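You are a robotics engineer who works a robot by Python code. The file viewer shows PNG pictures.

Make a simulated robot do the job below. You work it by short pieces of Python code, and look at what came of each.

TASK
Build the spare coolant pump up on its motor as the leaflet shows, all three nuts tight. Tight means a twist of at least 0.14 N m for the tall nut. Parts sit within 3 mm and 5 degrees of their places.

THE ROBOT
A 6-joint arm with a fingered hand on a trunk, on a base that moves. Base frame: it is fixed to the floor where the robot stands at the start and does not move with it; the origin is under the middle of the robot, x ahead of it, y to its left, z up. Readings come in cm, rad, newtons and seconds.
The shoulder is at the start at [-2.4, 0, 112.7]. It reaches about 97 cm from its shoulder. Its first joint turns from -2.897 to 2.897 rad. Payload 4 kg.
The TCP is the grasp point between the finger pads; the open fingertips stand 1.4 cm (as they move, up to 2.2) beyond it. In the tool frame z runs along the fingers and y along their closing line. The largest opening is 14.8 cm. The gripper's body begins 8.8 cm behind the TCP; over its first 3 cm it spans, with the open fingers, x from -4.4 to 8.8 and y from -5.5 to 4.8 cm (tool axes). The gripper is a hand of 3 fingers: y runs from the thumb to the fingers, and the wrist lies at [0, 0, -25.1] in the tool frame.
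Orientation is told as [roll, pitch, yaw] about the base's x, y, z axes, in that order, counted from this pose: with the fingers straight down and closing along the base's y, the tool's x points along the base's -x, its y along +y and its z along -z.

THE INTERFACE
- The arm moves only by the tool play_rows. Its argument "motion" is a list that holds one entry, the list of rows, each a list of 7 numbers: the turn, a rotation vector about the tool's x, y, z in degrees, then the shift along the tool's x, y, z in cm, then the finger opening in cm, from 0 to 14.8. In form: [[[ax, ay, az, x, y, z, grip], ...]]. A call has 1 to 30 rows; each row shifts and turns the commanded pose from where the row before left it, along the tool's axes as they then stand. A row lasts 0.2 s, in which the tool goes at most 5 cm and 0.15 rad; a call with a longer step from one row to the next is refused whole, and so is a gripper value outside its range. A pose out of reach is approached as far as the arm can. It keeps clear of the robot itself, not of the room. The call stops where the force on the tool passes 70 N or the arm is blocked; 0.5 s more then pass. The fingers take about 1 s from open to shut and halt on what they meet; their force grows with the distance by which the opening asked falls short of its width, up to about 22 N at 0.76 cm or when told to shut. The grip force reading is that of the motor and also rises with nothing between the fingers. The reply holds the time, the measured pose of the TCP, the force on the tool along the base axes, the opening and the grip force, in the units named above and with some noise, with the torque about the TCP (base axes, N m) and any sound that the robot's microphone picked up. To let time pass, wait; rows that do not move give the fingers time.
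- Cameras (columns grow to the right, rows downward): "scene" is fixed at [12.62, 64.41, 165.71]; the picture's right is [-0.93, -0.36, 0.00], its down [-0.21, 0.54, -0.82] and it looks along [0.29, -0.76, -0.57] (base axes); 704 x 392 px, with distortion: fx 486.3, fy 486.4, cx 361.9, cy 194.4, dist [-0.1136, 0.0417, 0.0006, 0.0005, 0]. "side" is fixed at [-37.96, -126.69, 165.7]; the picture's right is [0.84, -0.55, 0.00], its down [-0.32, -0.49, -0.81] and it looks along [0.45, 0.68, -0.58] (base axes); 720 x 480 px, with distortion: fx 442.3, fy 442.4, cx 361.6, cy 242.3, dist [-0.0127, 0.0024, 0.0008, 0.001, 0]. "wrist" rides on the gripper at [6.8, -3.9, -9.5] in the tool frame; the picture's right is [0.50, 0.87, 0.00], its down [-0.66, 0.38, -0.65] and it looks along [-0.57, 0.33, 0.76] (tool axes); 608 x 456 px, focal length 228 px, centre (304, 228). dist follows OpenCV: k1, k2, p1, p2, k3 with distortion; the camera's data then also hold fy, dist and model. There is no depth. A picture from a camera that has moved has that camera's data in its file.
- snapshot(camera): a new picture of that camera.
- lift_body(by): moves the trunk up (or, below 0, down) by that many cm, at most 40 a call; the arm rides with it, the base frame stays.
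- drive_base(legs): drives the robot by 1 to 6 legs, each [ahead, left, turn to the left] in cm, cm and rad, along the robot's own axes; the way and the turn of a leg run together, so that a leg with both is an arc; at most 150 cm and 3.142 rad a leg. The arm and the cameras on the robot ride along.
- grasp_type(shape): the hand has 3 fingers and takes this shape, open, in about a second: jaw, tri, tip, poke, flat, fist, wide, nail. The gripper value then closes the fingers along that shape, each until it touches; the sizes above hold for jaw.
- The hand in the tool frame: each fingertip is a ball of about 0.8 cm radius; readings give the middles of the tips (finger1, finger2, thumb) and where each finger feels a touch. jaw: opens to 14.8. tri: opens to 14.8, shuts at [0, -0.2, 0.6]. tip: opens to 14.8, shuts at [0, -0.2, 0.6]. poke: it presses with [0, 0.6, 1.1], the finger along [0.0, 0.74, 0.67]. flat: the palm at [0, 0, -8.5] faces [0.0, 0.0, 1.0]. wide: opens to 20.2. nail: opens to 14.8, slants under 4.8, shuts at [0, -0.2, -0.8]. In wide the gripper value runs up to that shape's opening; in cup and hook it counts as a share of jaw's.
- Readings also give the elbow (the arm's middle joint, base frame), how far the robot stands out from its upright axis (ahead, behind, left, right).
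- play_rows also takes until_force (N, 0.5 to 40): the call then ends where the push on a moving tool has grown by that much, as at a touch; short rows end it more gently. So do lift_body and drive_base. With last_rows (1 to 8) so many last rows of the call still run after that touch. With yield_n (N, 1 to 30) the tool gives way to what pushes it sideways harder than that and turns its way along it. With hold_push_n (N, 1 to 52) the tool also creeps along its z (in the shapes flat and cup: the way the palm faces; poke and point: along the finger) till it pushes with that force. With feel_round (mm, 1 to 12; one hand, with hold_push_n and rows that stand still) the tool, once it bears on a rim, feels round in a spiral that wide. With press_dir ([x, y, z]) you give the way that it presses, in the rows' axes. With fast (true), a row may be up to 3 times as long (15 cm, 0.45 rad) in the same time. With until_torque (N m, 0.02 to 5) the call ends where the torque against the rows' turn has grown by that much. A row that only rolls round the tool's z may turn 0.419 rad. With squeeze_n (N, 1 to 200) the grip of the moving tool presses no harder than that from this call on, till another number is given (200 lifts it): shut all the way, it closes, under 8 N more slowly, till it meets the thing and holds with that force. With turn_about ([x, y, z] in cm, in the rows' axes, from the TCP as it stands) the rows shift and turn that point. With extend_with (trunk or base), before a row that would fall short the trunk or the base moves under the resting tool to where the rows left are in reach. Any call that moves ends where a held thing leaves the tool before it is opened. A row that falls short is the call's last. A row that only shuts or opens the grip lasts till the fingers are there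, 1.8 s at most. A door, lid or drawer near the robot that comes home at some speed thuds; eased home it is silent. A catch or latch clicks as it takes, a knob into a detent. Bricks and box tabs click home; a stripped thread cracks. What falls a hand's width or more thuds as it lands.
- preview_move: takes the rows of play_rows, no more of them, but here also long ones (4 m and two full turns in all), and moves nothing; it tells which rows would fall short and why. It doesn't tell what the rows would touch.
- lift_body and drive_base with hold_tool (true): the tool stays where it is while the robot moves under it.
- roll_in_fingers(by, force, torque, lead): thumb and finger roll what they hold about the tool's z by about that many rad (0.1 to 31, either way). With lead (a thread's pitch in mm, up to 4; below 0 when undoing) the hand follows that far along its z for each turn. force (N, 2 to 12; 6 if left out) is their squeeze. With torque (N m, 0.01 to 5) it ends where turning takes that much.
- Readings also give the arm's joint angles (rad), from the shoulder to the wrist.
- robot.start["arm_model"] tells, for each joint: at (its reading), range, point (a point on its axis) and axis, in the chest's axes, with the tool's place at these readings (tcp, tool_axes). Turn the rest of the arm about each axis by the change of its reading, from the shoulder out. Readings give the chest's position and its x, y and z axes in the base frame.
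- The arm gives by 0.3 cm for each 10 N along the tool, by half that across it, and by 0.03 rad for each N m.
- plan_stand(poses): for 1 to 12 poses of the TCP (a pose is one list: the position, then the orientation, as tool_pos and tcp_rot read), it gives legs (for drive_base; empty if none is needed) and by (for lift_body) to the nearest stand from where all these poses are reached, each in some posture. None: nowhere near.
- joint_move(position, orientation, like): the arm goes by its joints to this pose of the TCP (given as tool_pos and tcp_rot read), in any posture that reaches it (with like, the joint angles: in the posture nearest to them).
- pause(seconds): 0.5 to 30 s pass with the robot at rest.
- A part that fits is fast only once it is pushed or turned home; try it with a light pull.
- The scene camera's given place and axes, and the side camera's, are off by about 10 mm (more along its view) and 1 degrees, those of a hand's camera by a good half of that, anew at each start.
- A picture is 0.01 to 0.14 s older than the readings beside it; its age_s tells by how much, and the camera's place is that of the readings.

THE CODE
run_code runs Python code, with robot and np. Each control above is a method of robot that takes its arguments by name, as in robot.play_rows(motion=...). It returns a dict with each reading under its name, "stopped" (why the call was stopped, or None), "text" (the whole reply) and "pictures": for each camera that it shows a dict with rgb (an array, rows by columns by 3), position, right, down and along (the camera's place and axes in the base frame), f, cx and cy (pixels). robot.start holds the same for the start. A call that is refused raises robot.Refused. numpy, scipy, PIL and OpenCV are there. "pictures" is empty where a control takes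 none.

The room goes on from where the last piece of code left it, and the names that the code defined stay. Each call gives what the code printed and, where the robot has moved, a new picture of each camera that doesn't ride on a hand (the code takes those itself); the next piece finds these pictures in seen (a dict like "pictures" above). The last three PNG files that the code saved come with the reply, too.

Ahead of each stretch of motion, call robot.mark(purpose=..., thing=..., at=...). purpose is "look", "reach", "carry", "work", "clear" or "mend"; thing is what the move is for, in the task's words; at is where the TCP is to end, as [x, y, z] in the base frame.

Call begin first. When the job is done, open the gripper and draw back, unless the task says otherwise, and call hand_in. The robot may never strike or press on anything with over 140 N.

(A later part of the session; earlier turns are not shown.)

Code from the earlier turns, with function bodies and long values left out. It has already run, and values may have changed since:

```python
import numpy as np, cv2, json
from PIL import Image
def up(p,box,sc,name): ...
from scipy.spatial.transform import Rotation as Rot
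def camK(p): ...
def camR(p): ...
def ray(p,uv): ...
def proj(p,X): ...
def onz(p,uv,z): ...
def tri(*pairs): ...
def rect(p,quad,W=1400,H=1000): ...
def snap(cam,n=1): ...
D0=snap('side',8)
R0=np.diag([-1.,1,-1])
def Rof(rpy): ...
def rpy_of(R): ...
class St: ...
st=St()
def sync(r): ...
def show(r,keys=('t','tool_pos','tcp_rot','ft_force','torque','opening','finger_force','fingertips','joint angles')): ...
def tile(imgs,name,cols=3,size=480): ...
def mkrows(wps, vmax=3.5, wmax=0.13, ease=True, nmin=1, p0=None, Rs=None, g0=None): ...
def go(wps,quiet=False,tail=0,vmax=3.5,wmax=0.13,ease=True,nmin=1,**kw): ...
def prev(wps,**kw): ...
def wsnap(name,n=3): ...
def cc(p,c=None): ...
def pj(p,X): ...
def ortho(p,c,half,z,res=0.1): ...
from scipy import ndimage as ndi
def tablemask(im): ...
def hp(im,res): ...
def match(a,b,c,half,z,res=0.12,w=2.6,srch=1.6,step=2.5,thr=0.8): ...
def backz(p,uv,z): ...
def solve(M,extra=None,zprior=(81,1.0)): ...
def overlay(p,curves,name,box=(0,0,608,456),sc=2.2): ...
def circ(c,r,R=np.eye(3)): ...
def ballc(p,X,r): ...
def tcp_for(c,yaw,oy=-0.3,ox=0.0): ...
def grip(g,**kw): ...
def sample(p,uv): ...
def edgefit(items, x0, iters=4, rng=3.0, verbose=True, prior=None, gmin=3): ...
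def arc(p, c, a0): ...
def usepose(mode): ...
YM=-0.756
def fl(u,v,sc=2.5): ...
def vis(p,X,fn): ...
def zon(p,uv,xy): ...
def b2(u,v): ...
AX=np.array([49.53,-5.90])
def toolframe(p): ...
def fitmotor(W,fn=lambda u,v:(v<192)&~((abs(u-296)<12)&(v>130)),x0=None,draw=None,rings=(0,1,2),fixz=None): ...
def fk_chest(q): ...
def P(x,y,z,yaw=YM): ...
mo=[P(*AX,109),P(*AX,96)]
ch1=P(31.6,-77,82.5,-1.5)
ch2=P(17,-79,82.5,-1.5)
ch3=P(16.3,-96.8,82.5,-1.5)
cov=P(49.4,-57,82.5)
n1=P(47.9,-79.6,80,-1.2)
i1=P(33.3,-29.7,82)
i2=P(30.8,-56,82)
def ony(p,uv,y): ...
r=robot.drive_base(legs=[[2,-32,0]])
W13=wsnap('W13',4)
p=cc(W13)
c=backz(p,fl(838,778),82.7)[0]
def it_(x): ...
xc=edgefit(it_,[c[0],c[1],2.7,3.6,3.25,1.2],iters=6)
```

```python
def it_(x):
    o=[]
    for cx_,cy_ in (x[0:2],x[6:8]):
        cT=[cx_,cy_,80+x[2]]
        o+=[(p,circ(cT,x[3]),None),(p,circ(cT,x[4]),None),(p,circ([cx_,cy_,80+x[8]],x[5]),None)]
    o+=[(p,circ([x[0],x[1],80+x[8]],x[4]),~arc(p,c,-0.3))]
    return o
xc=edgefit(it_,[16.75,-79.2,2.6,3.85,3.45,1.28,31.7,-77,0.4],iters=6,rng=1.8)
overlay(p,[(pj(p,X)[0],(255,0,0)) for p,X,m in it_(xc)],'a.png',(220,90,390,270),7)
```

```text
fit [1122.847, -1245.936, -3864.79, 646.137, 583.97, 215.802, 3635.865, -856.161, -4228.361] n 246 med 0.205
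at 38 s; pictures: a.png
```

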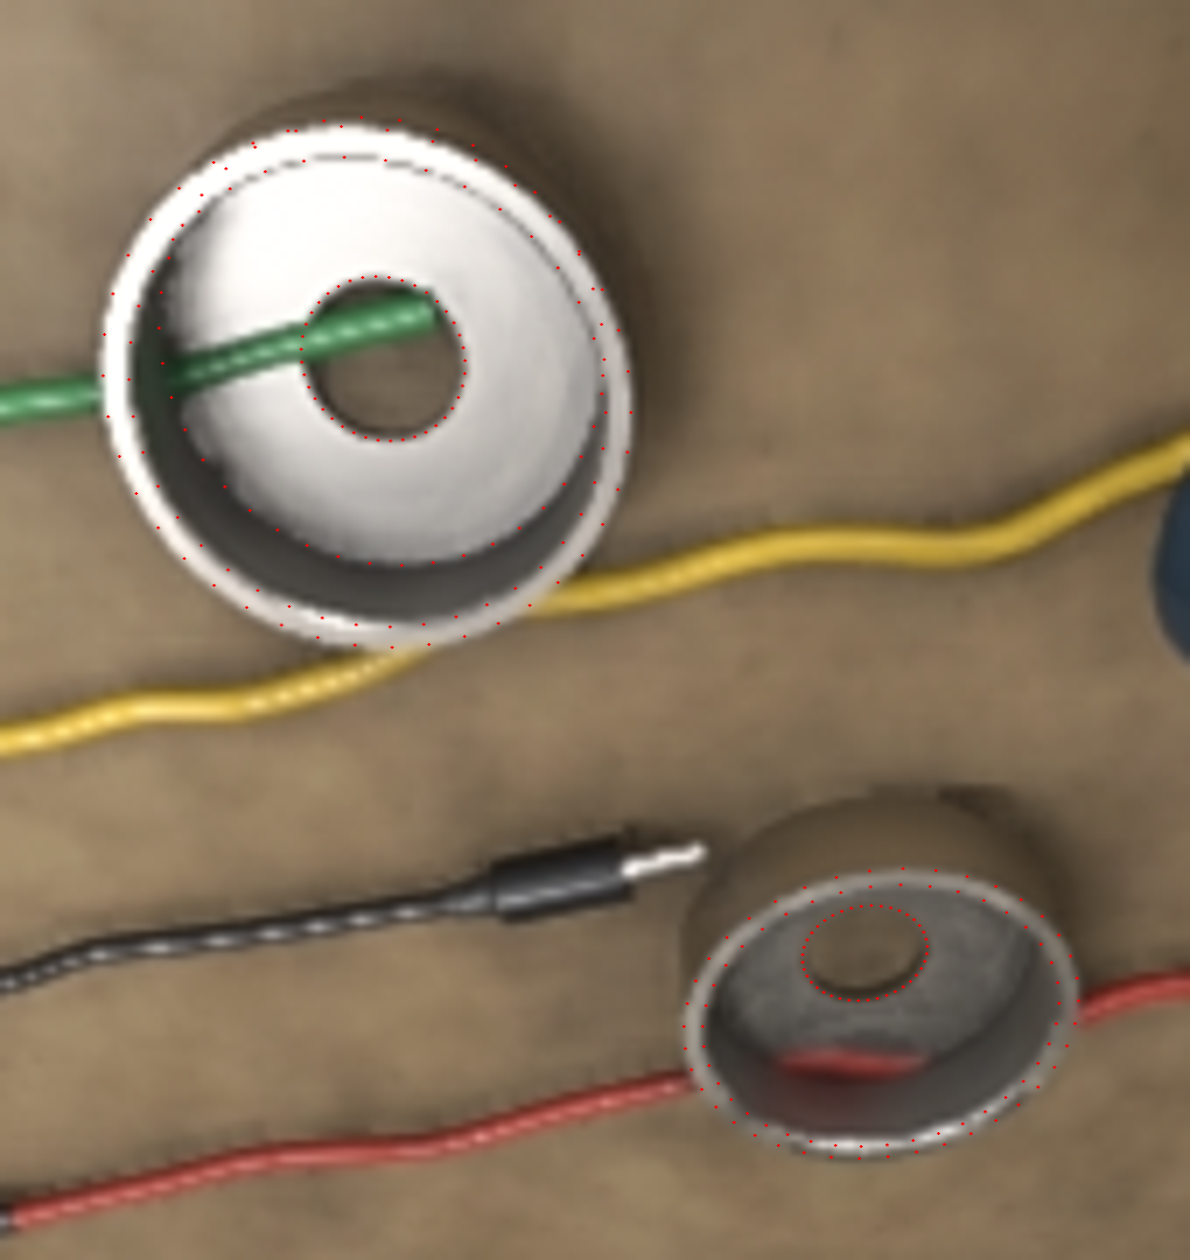

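```python
o=p['position'];k=(o[2]-80.35)/(o[2]-(80+xc[8]))
chH=o[2]-k*(o[2]-80-xc[2])-80;chR=k*xc[3];chRi=k*xc[4];chHole=k*xc[5]
c2=o[:2]+k*(xc[:2]-o[:2]);c1=o[:2]+k*(xc[6:8]-o[:2])
print(chH,chR,chRi,chHole,c2,c1)
prev([([*c2,88],-1.0,9.6),([*c2,82.5],-1.0,9.6)])
```

```text
2.5059087982437234 3.831474119287126 3.4628342579551963 1.2796676184440363 [ 16.94 -79.34] [ 31.84 -77.03]
6 every row is in reach
fingertips at the last pose, as now bent (base frame): [[16.7, -73.8, 81.9], [21.9, -81.9, 81.9], [12.3, -82.4, 81.9]]
at 38 s; pictures: scene, side
```

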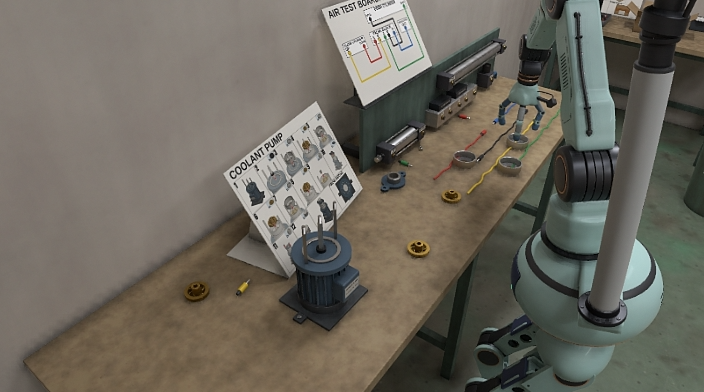

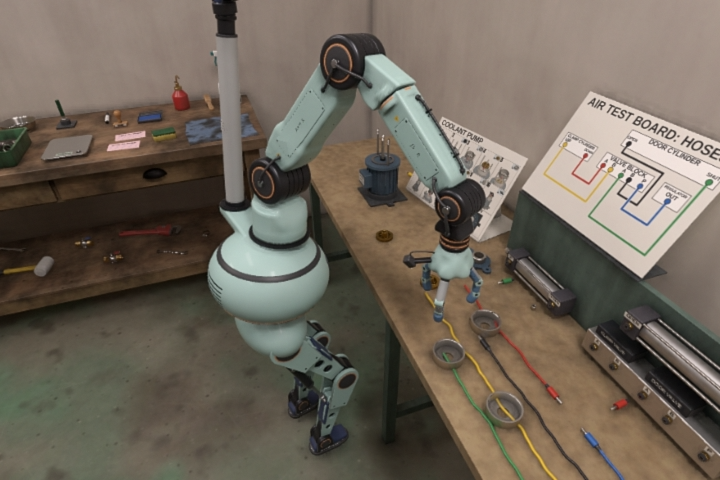

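```python
def notblue(p,X):
    uv=pj(p,X)[0]; f=p['rgb'].astype(float)
    m=((f[...,2]>f[...,0]*1.18+4)|((f[...,1]>f[...,0]*1.1+3)))
    m=ndi.binary_dilation(ndi.binary_opening(m),iterations=3)
    u=np.clip(np.round(uv[:,0]).astype(int),0,607);v=np.clip(np.round(uv[:,1]).astype(int),0,455)
    return ~m[v,u]&(uv[:,0]>3)&(uv[:,0]<604)&(uv[:,1]>3)&(uv[:,1]<452)
def edgescore(p,X,mk=None):
    uv=pj(p,X)[0]; t=np.roll(uv,-1,0)-np.roll(uv,1,0); t/=np.linalg.norm(t,axis=1)[:,None]; nn=np.c_[t[:,1],-t[:,0]]
    g=np.minimum(np.linalg.norm(sample(p,uv+nn*0.8)-sample(p,uv-nn*0.8),axis=-1),40)
    return g.sum() if mk is None else g[mk].sum()
def coarse(items,x0,rng=0.6,step=0.1):
    best=None;masks=[m for p,X,m in items(np.array(x0,float))]
    for dx in np.arange(-rng,rng+.01,step):
        for dy in np.arange(-rng,rng+.01,step):
            x=np.array(x0,float);x[0]+=dx;x[1]+=dy
            sc=sum(edgescore(p,X,m) for (p,X,_),m in zip(items(x,False),masks))
            if best is None or sc>best[0]: best=(sc,x)
    return best[1]
def fitrings(W,c0_,rings,draw='a.png',rng=0.6,freez=0.1,half=110,sc=4):
    # rings: (radius, height over c0_[2], side) side: 0 all, 1 near, -1 far
    p=cc(W)
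    def it_(x,mask=True):
        o=[]
        for r_,h,sd in rings:
            X=circ([x[0],x[1],x[2]+h],r_); m=None
            if mask:
                m=notblue(p,X)
                if sd==1: m&=arc(p,np.array(c0_,float),0.3)
                if sd==-1: m&=~arc(p,np.array(c0_,float),-0.3)
            o.append((p,X,m))
        return o
    x=coarse(it_,c0_,rng) if rng else np.array(c0_,float)
    x=edgefit(it_,x,iters=4,rng=2.0,prior=lambda y:np.array([(y[2]-c0_[2])/freez]))
    if draw:
        u,v=np.round(pj(p,x)[0][0]).astype(int)
        overlay(p,[(pj(p,X[m])[0],(255,0,0)) for p,X,m in it_(x) if m.any()],draw,(u-half,v-half,u+half,v+half),sc)
    return x
chrings=[(chR,chH,0),(chRi,chH,0),(chHole,0.35,0)]
r=go([([*c2,86.3],-1.0,9.6)],vmax=3.0)
W14=wsnap('W14',2);usepose('pic')
x=fitrings(W14,[*c2,80],chrings);print(toolframe(W14)[0])
```

```text
stopped: None | t=39.6 tool_pos=[16.81, -79.42, 86.22] tcp_rot=[0.004, -0.002, -1.002] ft_force=[-0.5, -0.2, 0.4] torque=[0.02, -0.02, -0.02] opening=9.43 finger_force=0.0 fingertips=[[4.76, 2.75, 0.57], [-4.76, 2.83, 0.57], [-0.06, -5.58, 0.57]] joint angles=[1.234, 0.73, 0.0, 1.737, 0.213, 0.642, -1.969]
    ["joints allow a turn about the tool's z of: [4.887, -1.047]", 'stops so far: 1']
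fit [16.967, -79.257, 79.886] n 91 med 0.291
[ 17.03 -79.49  86.  ]
at 40 s; pictures: scene, side, a.png
```

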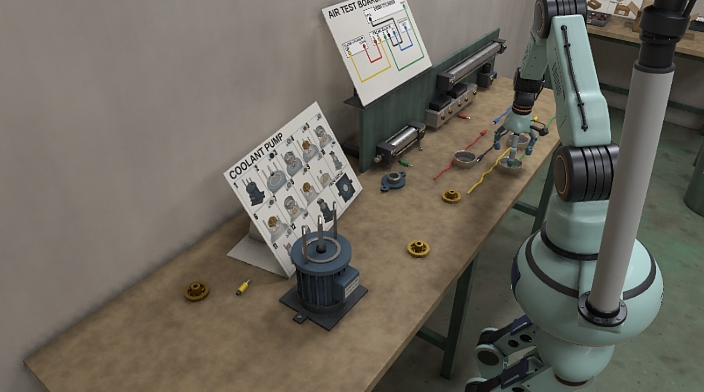

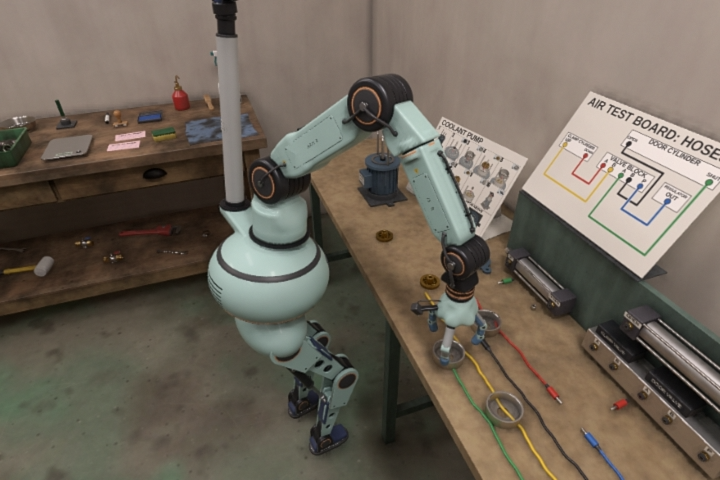

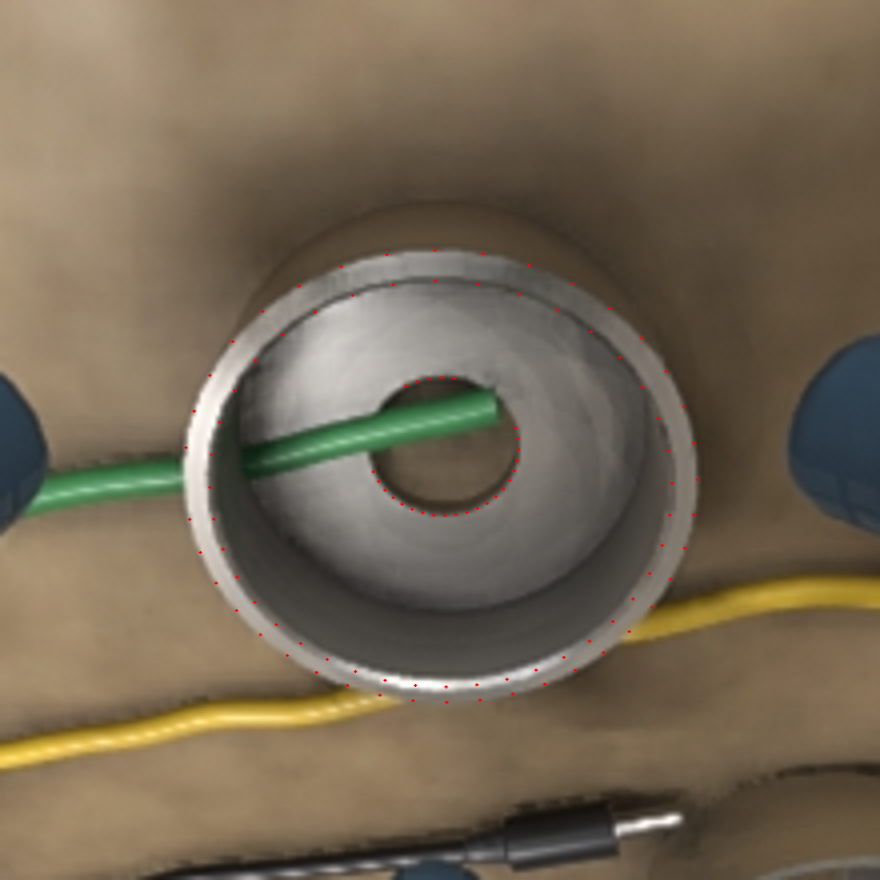

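```python
d=x-toolframe(W14)[0]+[0,0,2.25]
r=go([(st.p+d,None,9.6)],vmax=1.5)
r=grip(0,squeeze_n=12)
W15=wsnap('W15',2)
robot.mark(purpose='carry',thing='first chamber',at=[*AX,96.8])
r=go([(st.p+[0,0,5],None,0)],vmax=1.5)
W16=wsnap('W16',3);usepose('pic')
Image.fromarray(W16['rgb'][::-1,::-1]).resize((1216,912),Image.BICUBIC).save('a.png')
```

```text
stopped: None | t=40.9 tool_pos=[16.9, -79.15, 82.39] tcp_rot=[0.004, -0.002, -1.002] ft_force=[-0.6, 0.0, -0.5] torque=[0.01, 0.02, 0.01] opening=9.43 finger_force=0.1 fingertips=[[4.76, 2.75, 0.57], [-4.76, 2.83, 0.57], [-0.06, -5.58, 0.57]] joint angles=[1.223, 0.799, 0.0, 1.74, 0.236, 0.569, -1.988]
    ["joints allow a turn about the tool's z of: [4.887, -1.047]", 'stops so far: 1']
stopped: None | t=42.4 tool_pos=[16.86, -79.13, 82.43] tcp_rot=[0.004, -0.002, -1.002] ft_force=[0.1, 0.4, 0.9] torque=[0.11, -0.02, 0.0] opening=7.06 finger_force=12.4 fingertips=[[3.64, 1.99, 0.57], [-3.84, 2.16, 0.59], [-0.05, -4.28, 0.49]] joint angles=[1.223, 0.798, 0.0, 1.74, 0.237, 0.571, -1.99]
    ['mean force: [-0.12, 0.03, 0.05]', 'touch: [[3.03, 1.75, 0.46], [-3.37, 1.82, 0.59], [-0.06, -3.79, 0.45]]', "joints allow a turn about the tool's z of: [4.887, -1.047]", 'stops so far: 1']
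stopped: None | t=43.8 tool_pos=[16.95, -79.08, 87.42] tcp_rot=[0.004, -0.004, -1.002] ft_force=[0.7, -0.4, -3.6] torque=[0.04, -0.02, 0.0] opening=7.06 finger_force=11.9 fingertips=[[3.55, 2.09, 0.46], [-3.84, 2.16, 0.59], [-0.05, -4.28, 0.49]] joint angles=[1.236, 0.698, 0.0, 1.752, 0.209, 0.656, -1.965]
    ['touch: [[3.11, 1.77, 0.52], [-3.46, 1.93, 0.54], [-0.13, -3.86, 0.54]]', "joints allow a turn about the tool's z of: [4.887, -1.047]", 'stops so far: 1']
at 44 s; pictures: scene, side, a.png
```

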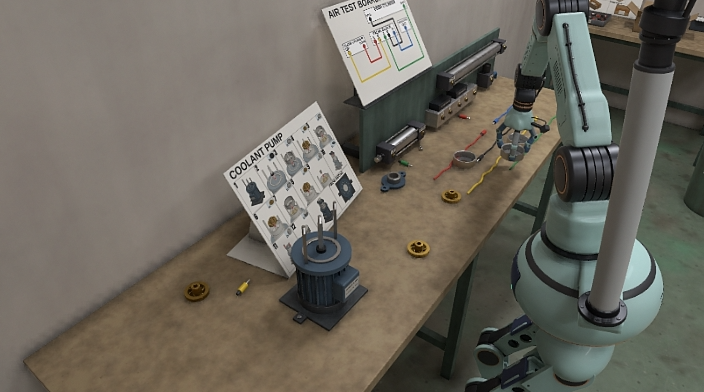

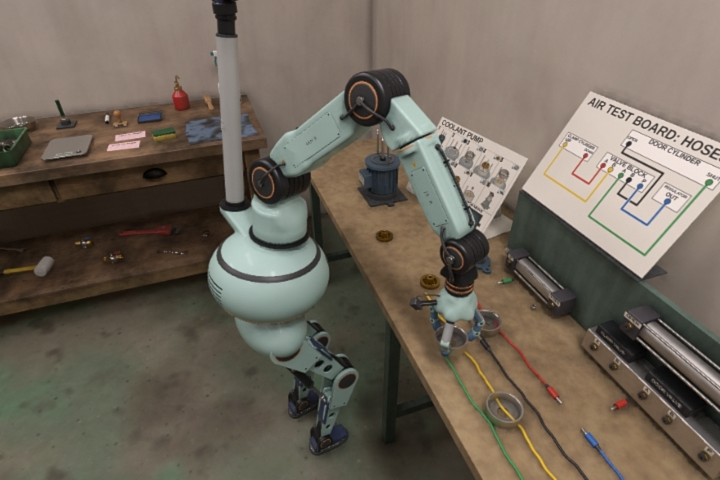

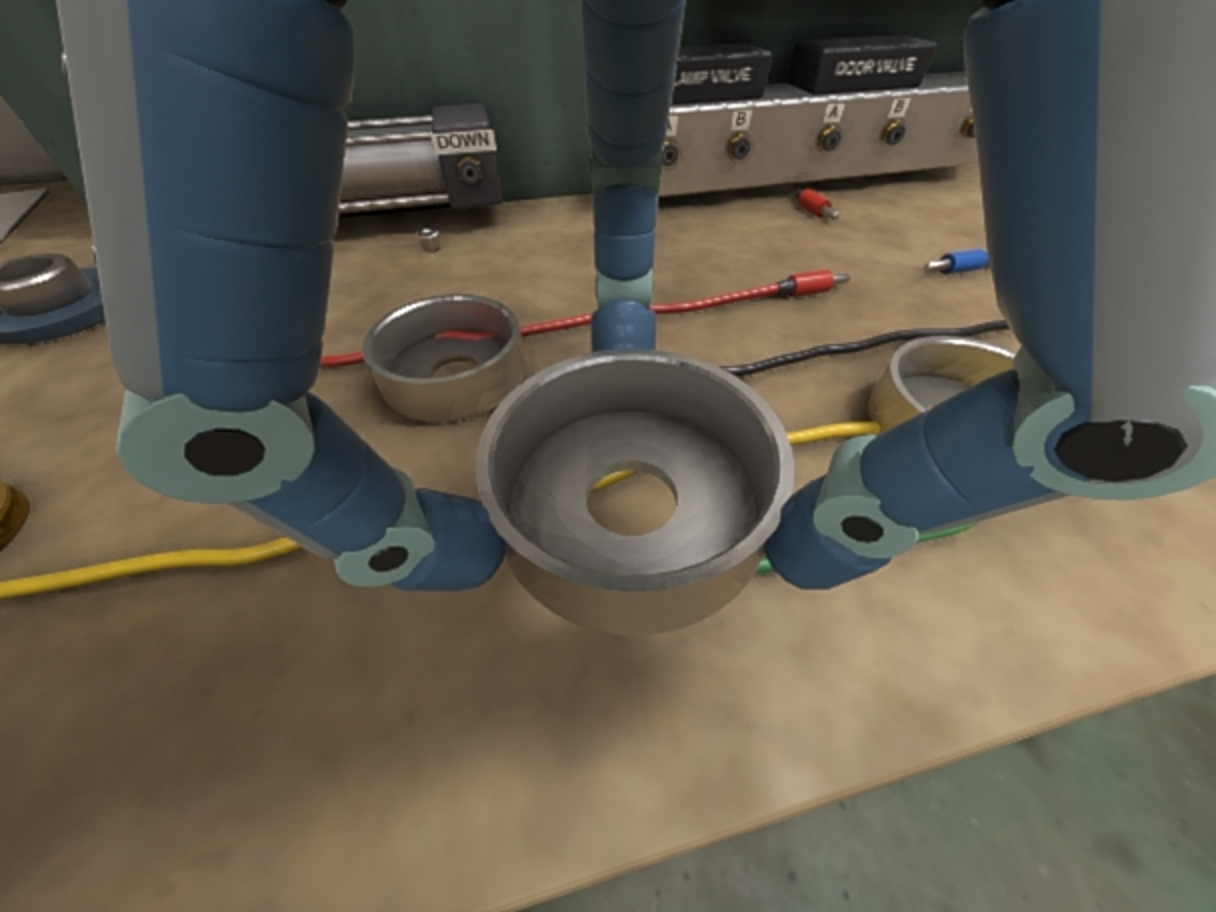

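```python
def fithand(W,x0,rings,draw='a.png',half=110,sc=4,tiltsd=0.03,zsd=0.3,rng=0.4):
    # x: bottom centre in the tool frame and two tilts
    p=cc(W);t,R=toolframe(W)
    def fr(x):
        Ro=R@Rot.from_rotvec([x[3],x[4],0]).as_matrix()@R0
        return t+R@x[:3],Ro
    cw=t+R@np.array(x0[:3])
    def it_(x,mask=True):
        c_,Ro=fr(x);o=[]
        for r_,h,sd in rings:
            X=circ(c_+Ro[:,2]*h,r_,Ro);m=None
            if mask:
                m=notblue(p,X);d=(p['position']-cw)[:2];d/=np.linalg.norm(d);cs=((X-c_-Ro[:,2]*h)[:,:2]@d)/r_
                if sd==1: m&=cs>0.6
                if sd==-1: m&=cs<-0.3
            o.append((p,X,m))
        return o
    x=np.r_[x0[:3],0,0]
    if rng: x=coarse(it_,x,rng)
    x=edgefit(it_,x,iters=5,rng=2.0,prior=lambda y:np.array([y[3]/tiltsd,y[4]/tiltsd,(y[2]-x0[2])/zsd]))
    if draw:
        u,v=np.round(pj(p,fr(x)[0])[0][0]).astype(int)
        overlay(p,[(pj(p,X[m])[0],(255,0,0)) for p,X,m in it_(x) if m.any()],draw,(u-half,v-half+15,u+half,v+half+15),sc)
    return x
hx=fithand(W16,[-0.15,-0.1,2.25],chrings+[(chR,0.3,1),(chRi,0.35,-1)])
hx2=fithand(W15,[-0.15,-0.1,2.25],chrings+[(chR,0.3,1),(chRi,0.35,-1)],draw='b.png')
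prev([([22,-66,100],-0.95,0),([38,-32,109],-0.8,0),([*AX,108.3],YM,0)],vmax=4.0)
```

```text
fit [-0.098, -0.143, 2.264, 0.037, -0.01] n 121 med 0.281
fit [-0.048, -0.118, 2.237, 0.021, 0.009] n 101 med 0.205
24 every row is in reach
fingertips at the last pose, as now bent (base frame): [[48.4, -2.0, 107.9], [53.8, -7.0, 107.8], [46.6, -9.1, 107.9]]
at 44 s; pictures: scene, side, a.png, b.png
```

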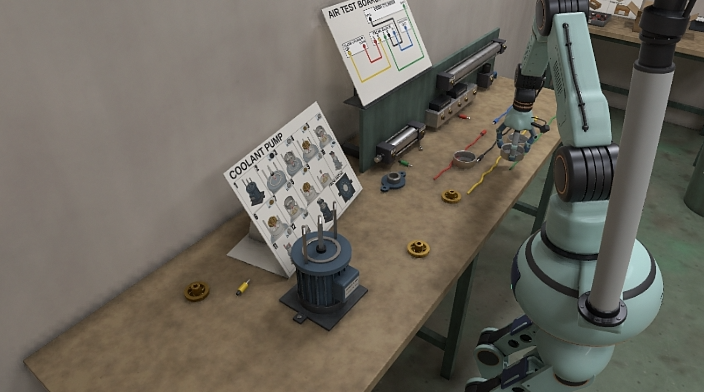

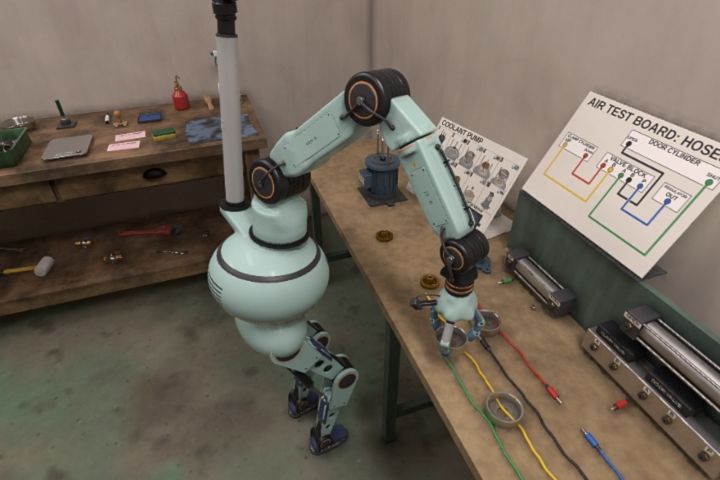

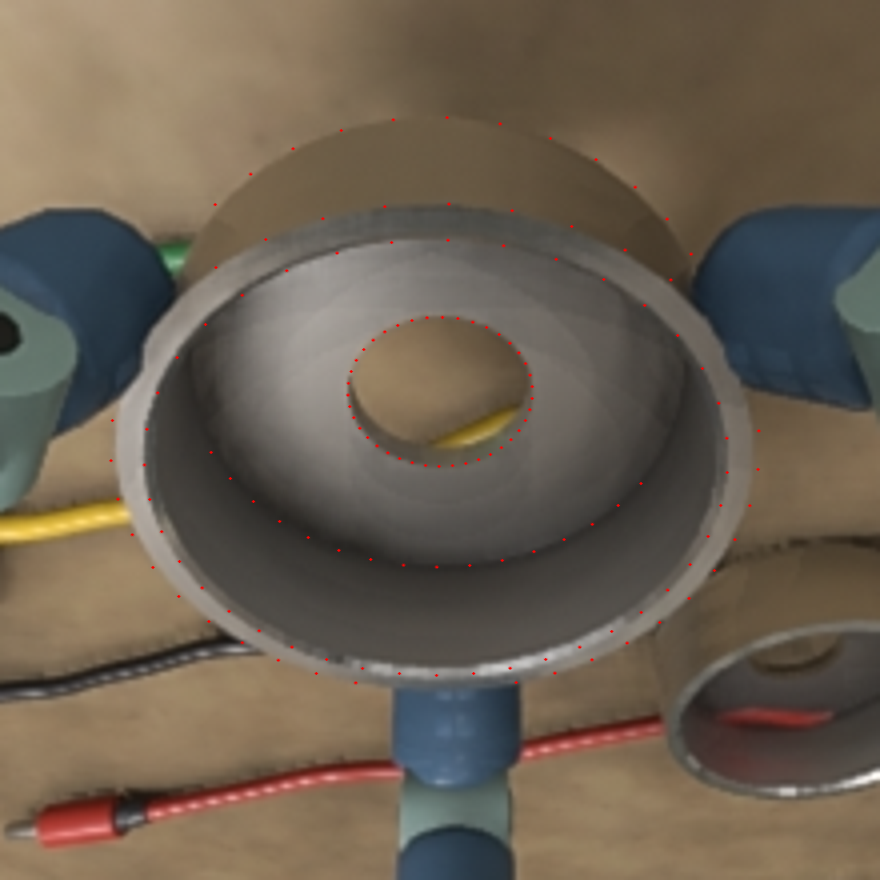

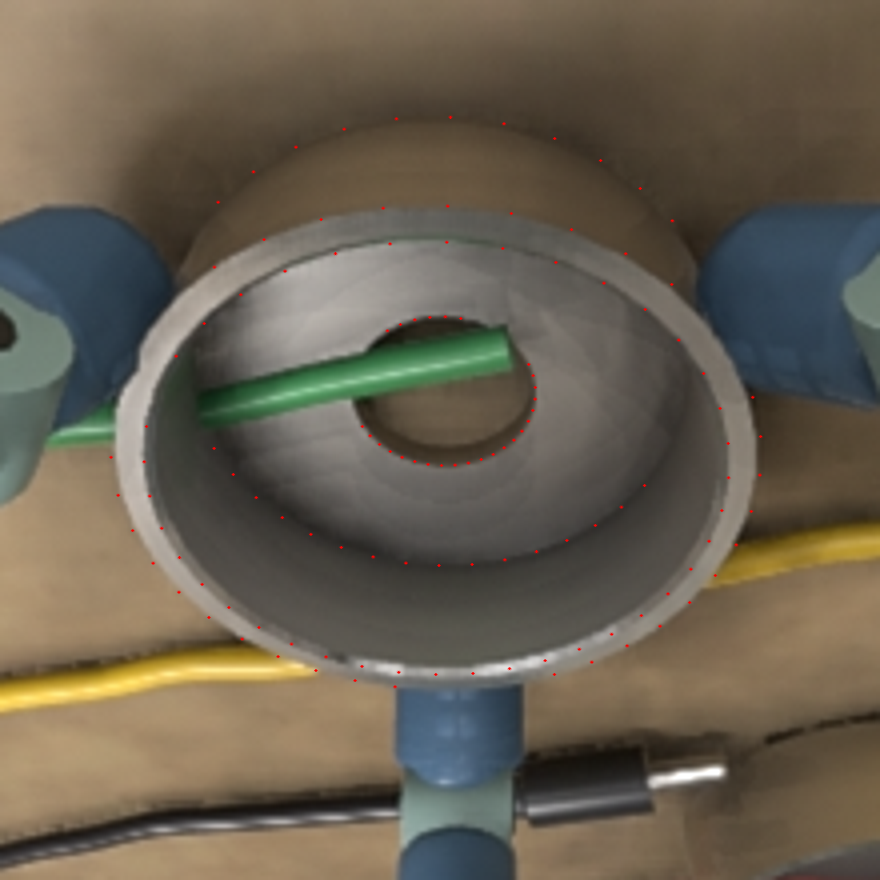

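```python
r=go([([22,-66,100],-0.95,0),([38,-32,109],-0.8,0),([*AX,108.7],YM,0)],vmax=4.0,tail=1)
W17=wsnap('W17',3);usepose('pic')
x17=fitmotor(W17,fn=lambda u,v:v<140,draw='a.png',fixz=0.15);t,R=toolframe(W17);print(t,rpy_of(R).round(4).tolist(),t+R@hx[:3])
```

```text
stopped: None | t=49.1 tool_pos=[49.4, -6.08, 108.62] tcp_rot=[0.0, -0.005, -0.761] ft_force=[0.1, -0.4, -2.3] torque=[-0.02, 0.03, -0.02] opening=7.04 finger_force=12.6 fingertips=[[3.63, 1.93, 0.49], [-3.92, 2.06, 0.58], [-0.05, -4.28, 0.49]] joint angles=[-0.478, 0.403, 0.0, 1.44, -0.07, 1.182, -0.309]
    ['touch: [[3.08, 1.69, 0.45], [-3.55, 1.83, 0.63], [-0.14, -3.84, 0.48]]', "joints allow a turn about the tool's z of: [3.316, -2.618]", 'stops so far: 1']
fit [49.534, -5.974, 94.506] n 67 med 0.2
[ 49.42  -6.15 108.55] [-0.0005, -0.0046, -0.7607] [ 49.4   -6.32 106.29]
at 49 s; pictures: scene, side, a.png
```

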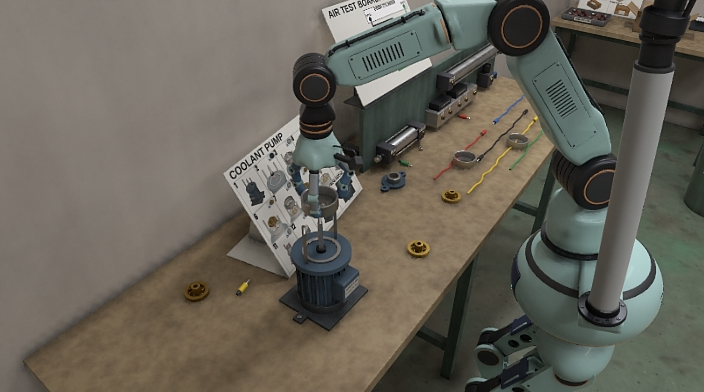

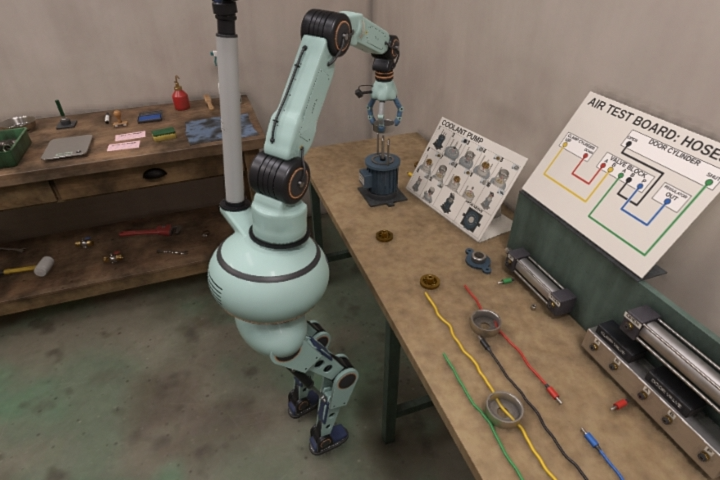

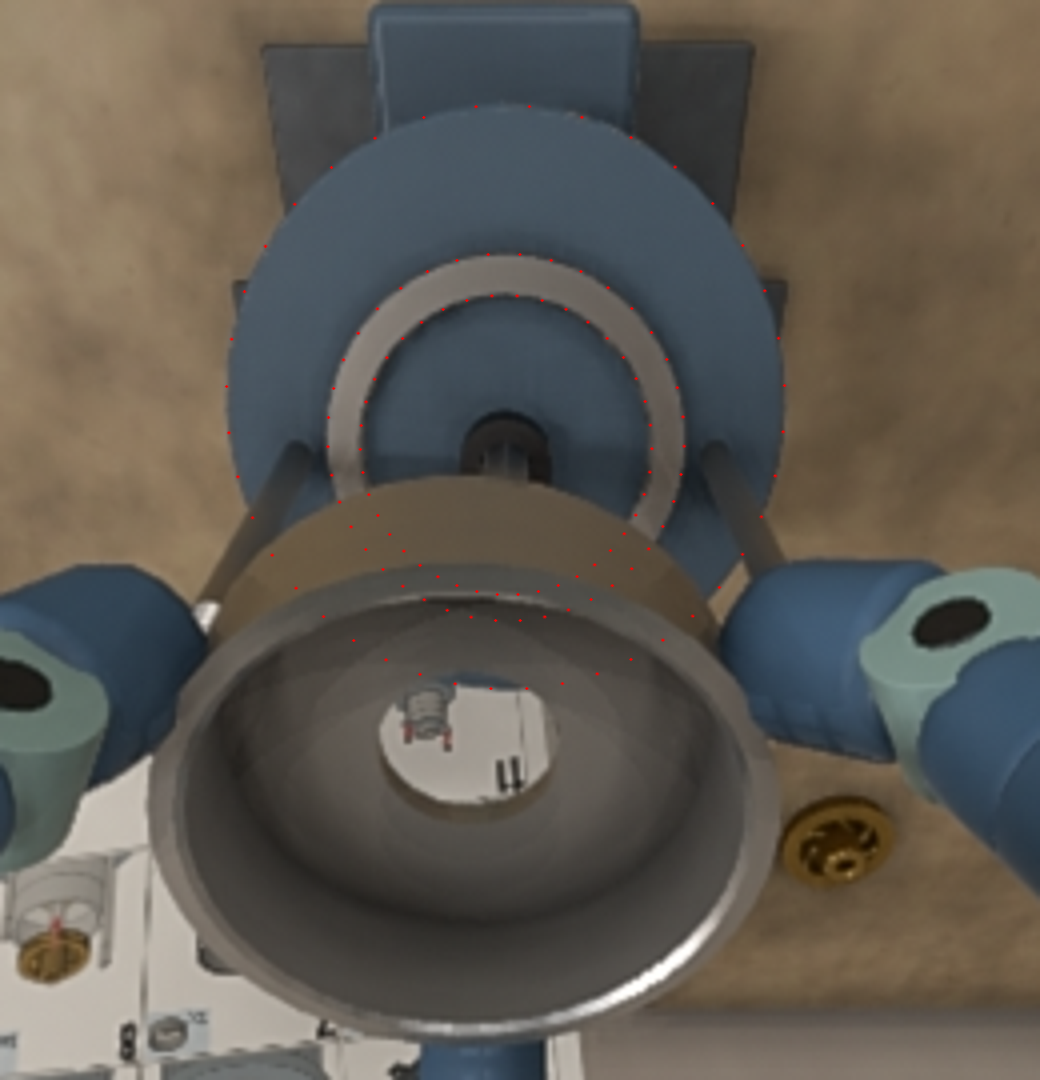

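```python
d=x17[:2]-(t+R@hx[:3])[:2]
q=st.p[:2]+d
r=go([([*q,107.2],None,0),([*q,98.6],None,0)],vmax=1.5,tail=1)
W18=wsnap('W18',3);usepose('pic')
hx=fithand(W18,hx[:3],chrings+[(chR,0.3,1),(chRi,0.35,-1)],draw='b.png',rng=0)
x18=fitmotor(W18,fn=lambda u,v:v<160,draw='a.png',fixz=0.15,rings=(0,));t,R=toolframe(W18);print(t,rpy_of(R).round(4).tolist(),t+R@hx[:3])
```

```text
stopped: None | t=51.2 tool_pos=[49.8, -5.66, 98.52] tcp_rot=[0.0, -0.005, -0.761] ft_force=[0.0, -0.7, -3.2] torque=[-0.01, 0.0, 0.02] opening=7.03 finger_force=11.9 fingertips=[[3.66, 1.95, 0.54], [-3.76, 2.16, 0.61], [-0.05, -4.28, 0.49]] joint angles=[-0.469, 0.52, 0.0, 1.55, -0.079, 0.953, -0.298]
    ['touch: [[3.1, 1.61, 0.48], [-3.38, 1.93, 0.57], [-0.13, -3.71, 0.51]]', "joints allow a turn about the tool's z of: [3.316, -2.618]", 'stops so far: 1']
fit [-0.16, -0.124, 2.351, 0.011, -0.012] n 101 med 0.298
fit [49.464, -5.872, 94.429] n 16 med 0.337
[49.71 -5.69 98.5 ] [-0.0005, -0.0038, -0.7597] [49.75 -5.9  96.15]
at 51 s; pictures: scene, side, b.png, a.png
```

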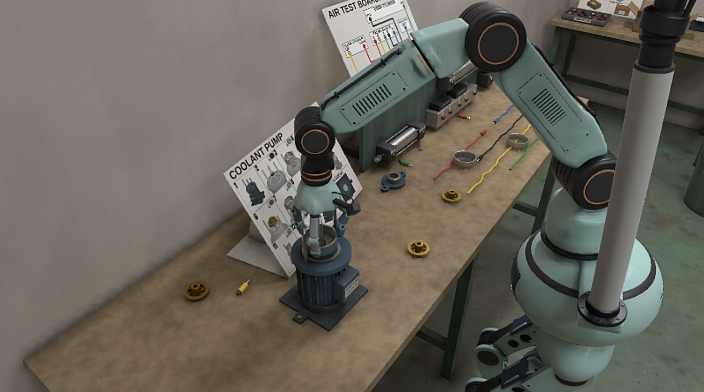

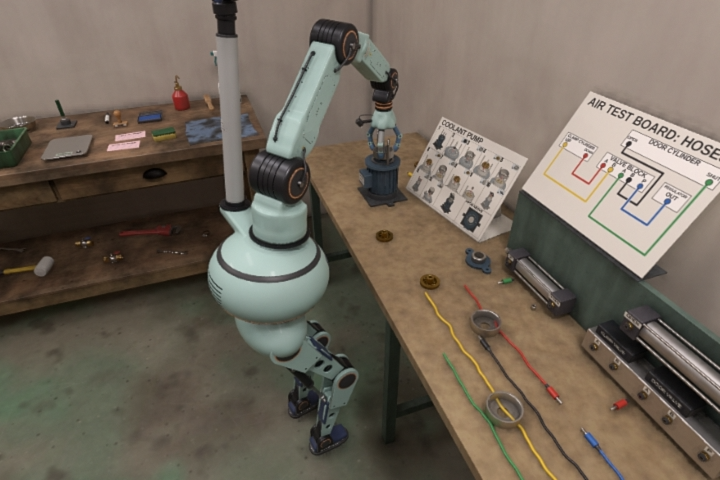

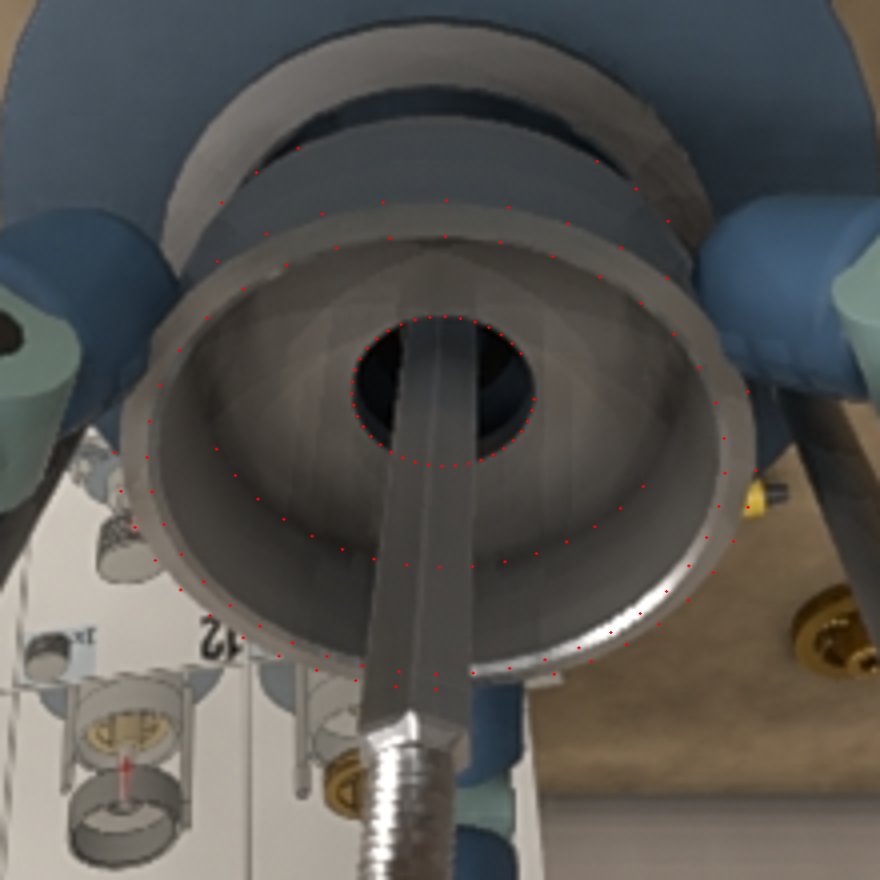

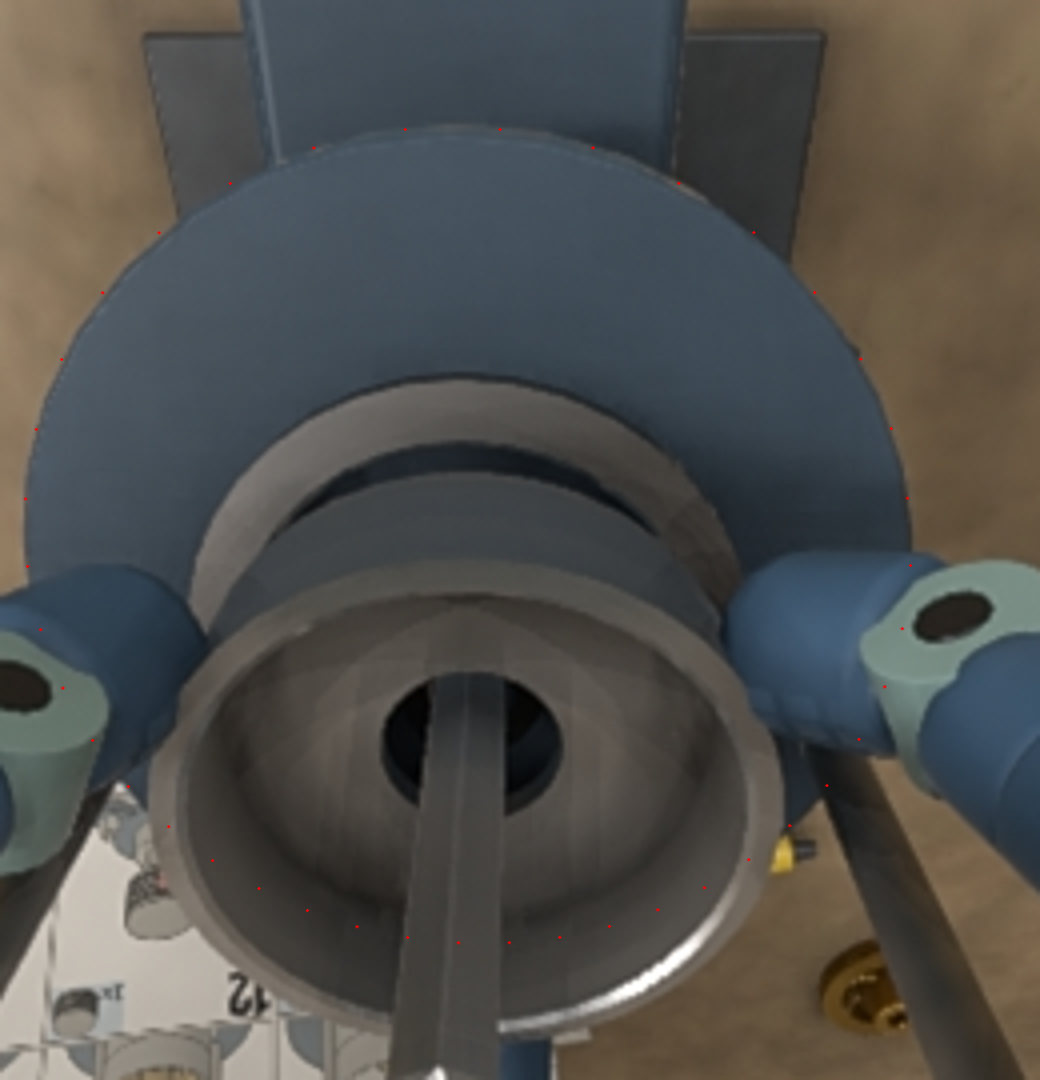

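```python
UD=np.array([0.23,0.973]);VD=np.array([0.973,-0.23])
q=st.p[:2]-0.07*UD-0.19*VD
r=go([([*q,98.1],None,0),([*q,96.3],None,0)],vmax=0.25,ease=False,until_force=6)
W19=wsnap('W19',3);usepose('pic');t,R=toolframe(W19);print(t,t+R@hx[:3])
up(W19,(174,60,434,310),4,'a.png')
```

```text
stopped: stopped in row 9: the force on the tool changed by as much as was asked; the commanded pose now lies on the row's line, as far along as the tool got | t=53.5 tool_pos=[49.56, -5.64, 97.22] tcp_rot=[0.002, -0.003, -0.761] ft_force=[-0.5, -0.1, -1.3] torque=[0.06, -0.02, 0.04] opening=7.06 finger_force=11.7 fingertips=[[3.62, 2.05, 0.51], [-3.75, 2.11, 0.58], [-0.07, -4.33, 0.38]] joint angles=[-0.469, 0.534, 0.0, 1.569, -0.079, 0.92, -0.297]
    ['touch: [[3.14, 1.68, 0.5], [-3.45, 1.85, 0.55], [-0.09, -3.84, 0.52]]', "joints allow a turn about the tool's z of: [3.316, -2.618]", 'stops so far: 1', "stopped in row 9: the force on the tool changed by as much as was asked; the commanded pose now lies on the row's line, as far along as the tool got"]
[49.61 -5.7  97.15] [49.65 -5.9  94.8 ]
at 54 s; pictures: scene, side, a.png
```

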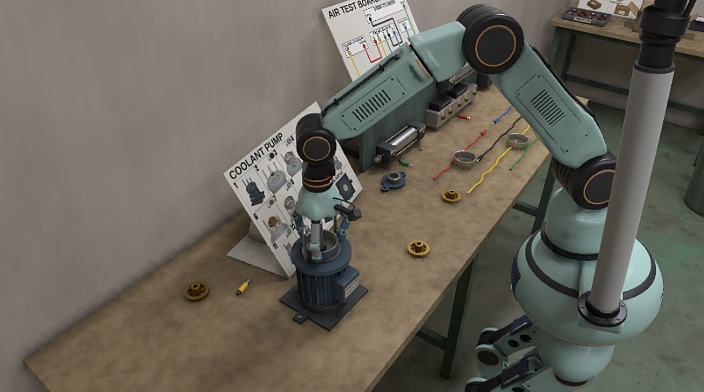

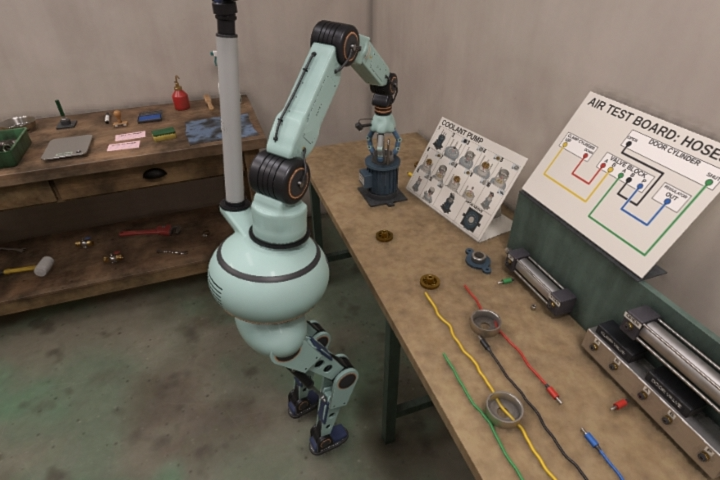

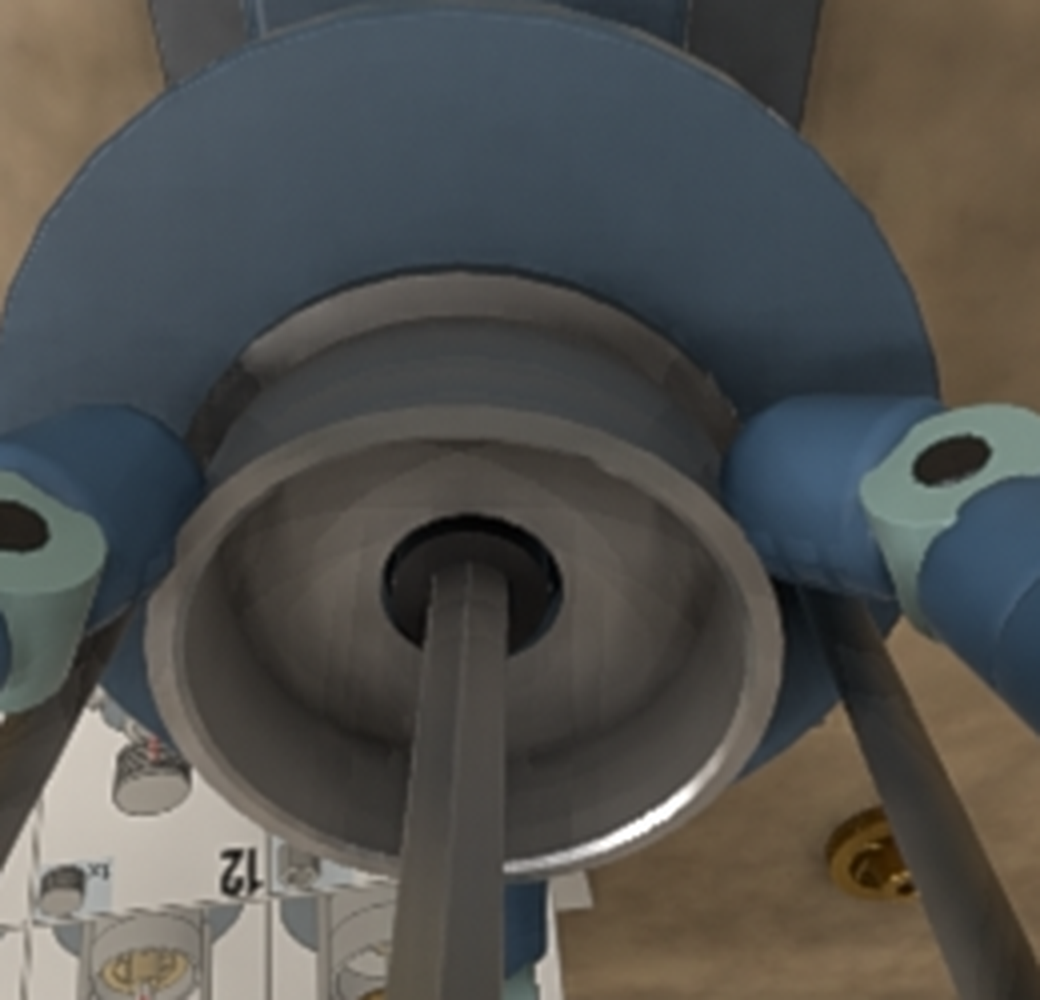

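```python
def still(n,**kw):
    r=robot.play_rows(motion=[[[0,0,0,0,0,0,float(st.grip)]]*n],**kw); sync(r); show(r); return r
r=still(3,hold_push_n=8,feel_round=2.5)
W20=wsnap('W20',3);usepose('pic');t,R=toolframe(W20);print(t,t+R@hx[:3])
up(W20,(174,60,434,310),4,'a.png')
```

```text
stopped: None | t=70.3 tool_pos=[49.55, -5.64, 96.99] tcp_rot=[0.0, -0.006, -0.753] ft_force=[0.9, -2.0, 4.5] torque=[-0.02, -0.04, 0.06] opening=7.0 finger_force=12.3 fingertips=[[3.62, 2.05, 0.51], [-3.88, 2.07, 0.46], [-0.07, -4.33, 0.38]] joint angles=[-0.469, 0.539, 0.0, 1.566, -0.08, 0.92, -0.302]
    ['mean force: [-1.15, -0.09, 2.72]', 'touch: [[3.11, 1.66, 0.52], [-3.49, 1.75, 0.53], [-0.13, -3.82, 0.4]]', "joints allow a turn about the tool's z of: [3.316, -2.618]", 'the tool went since the first touch: [0.01, -0.01, -0.09]', 'stops so far: 1']
[49.59 -5.7  96.99] [49.63 -5.91 94.64]
at 70 s; pictures: scene, side, a.png
```

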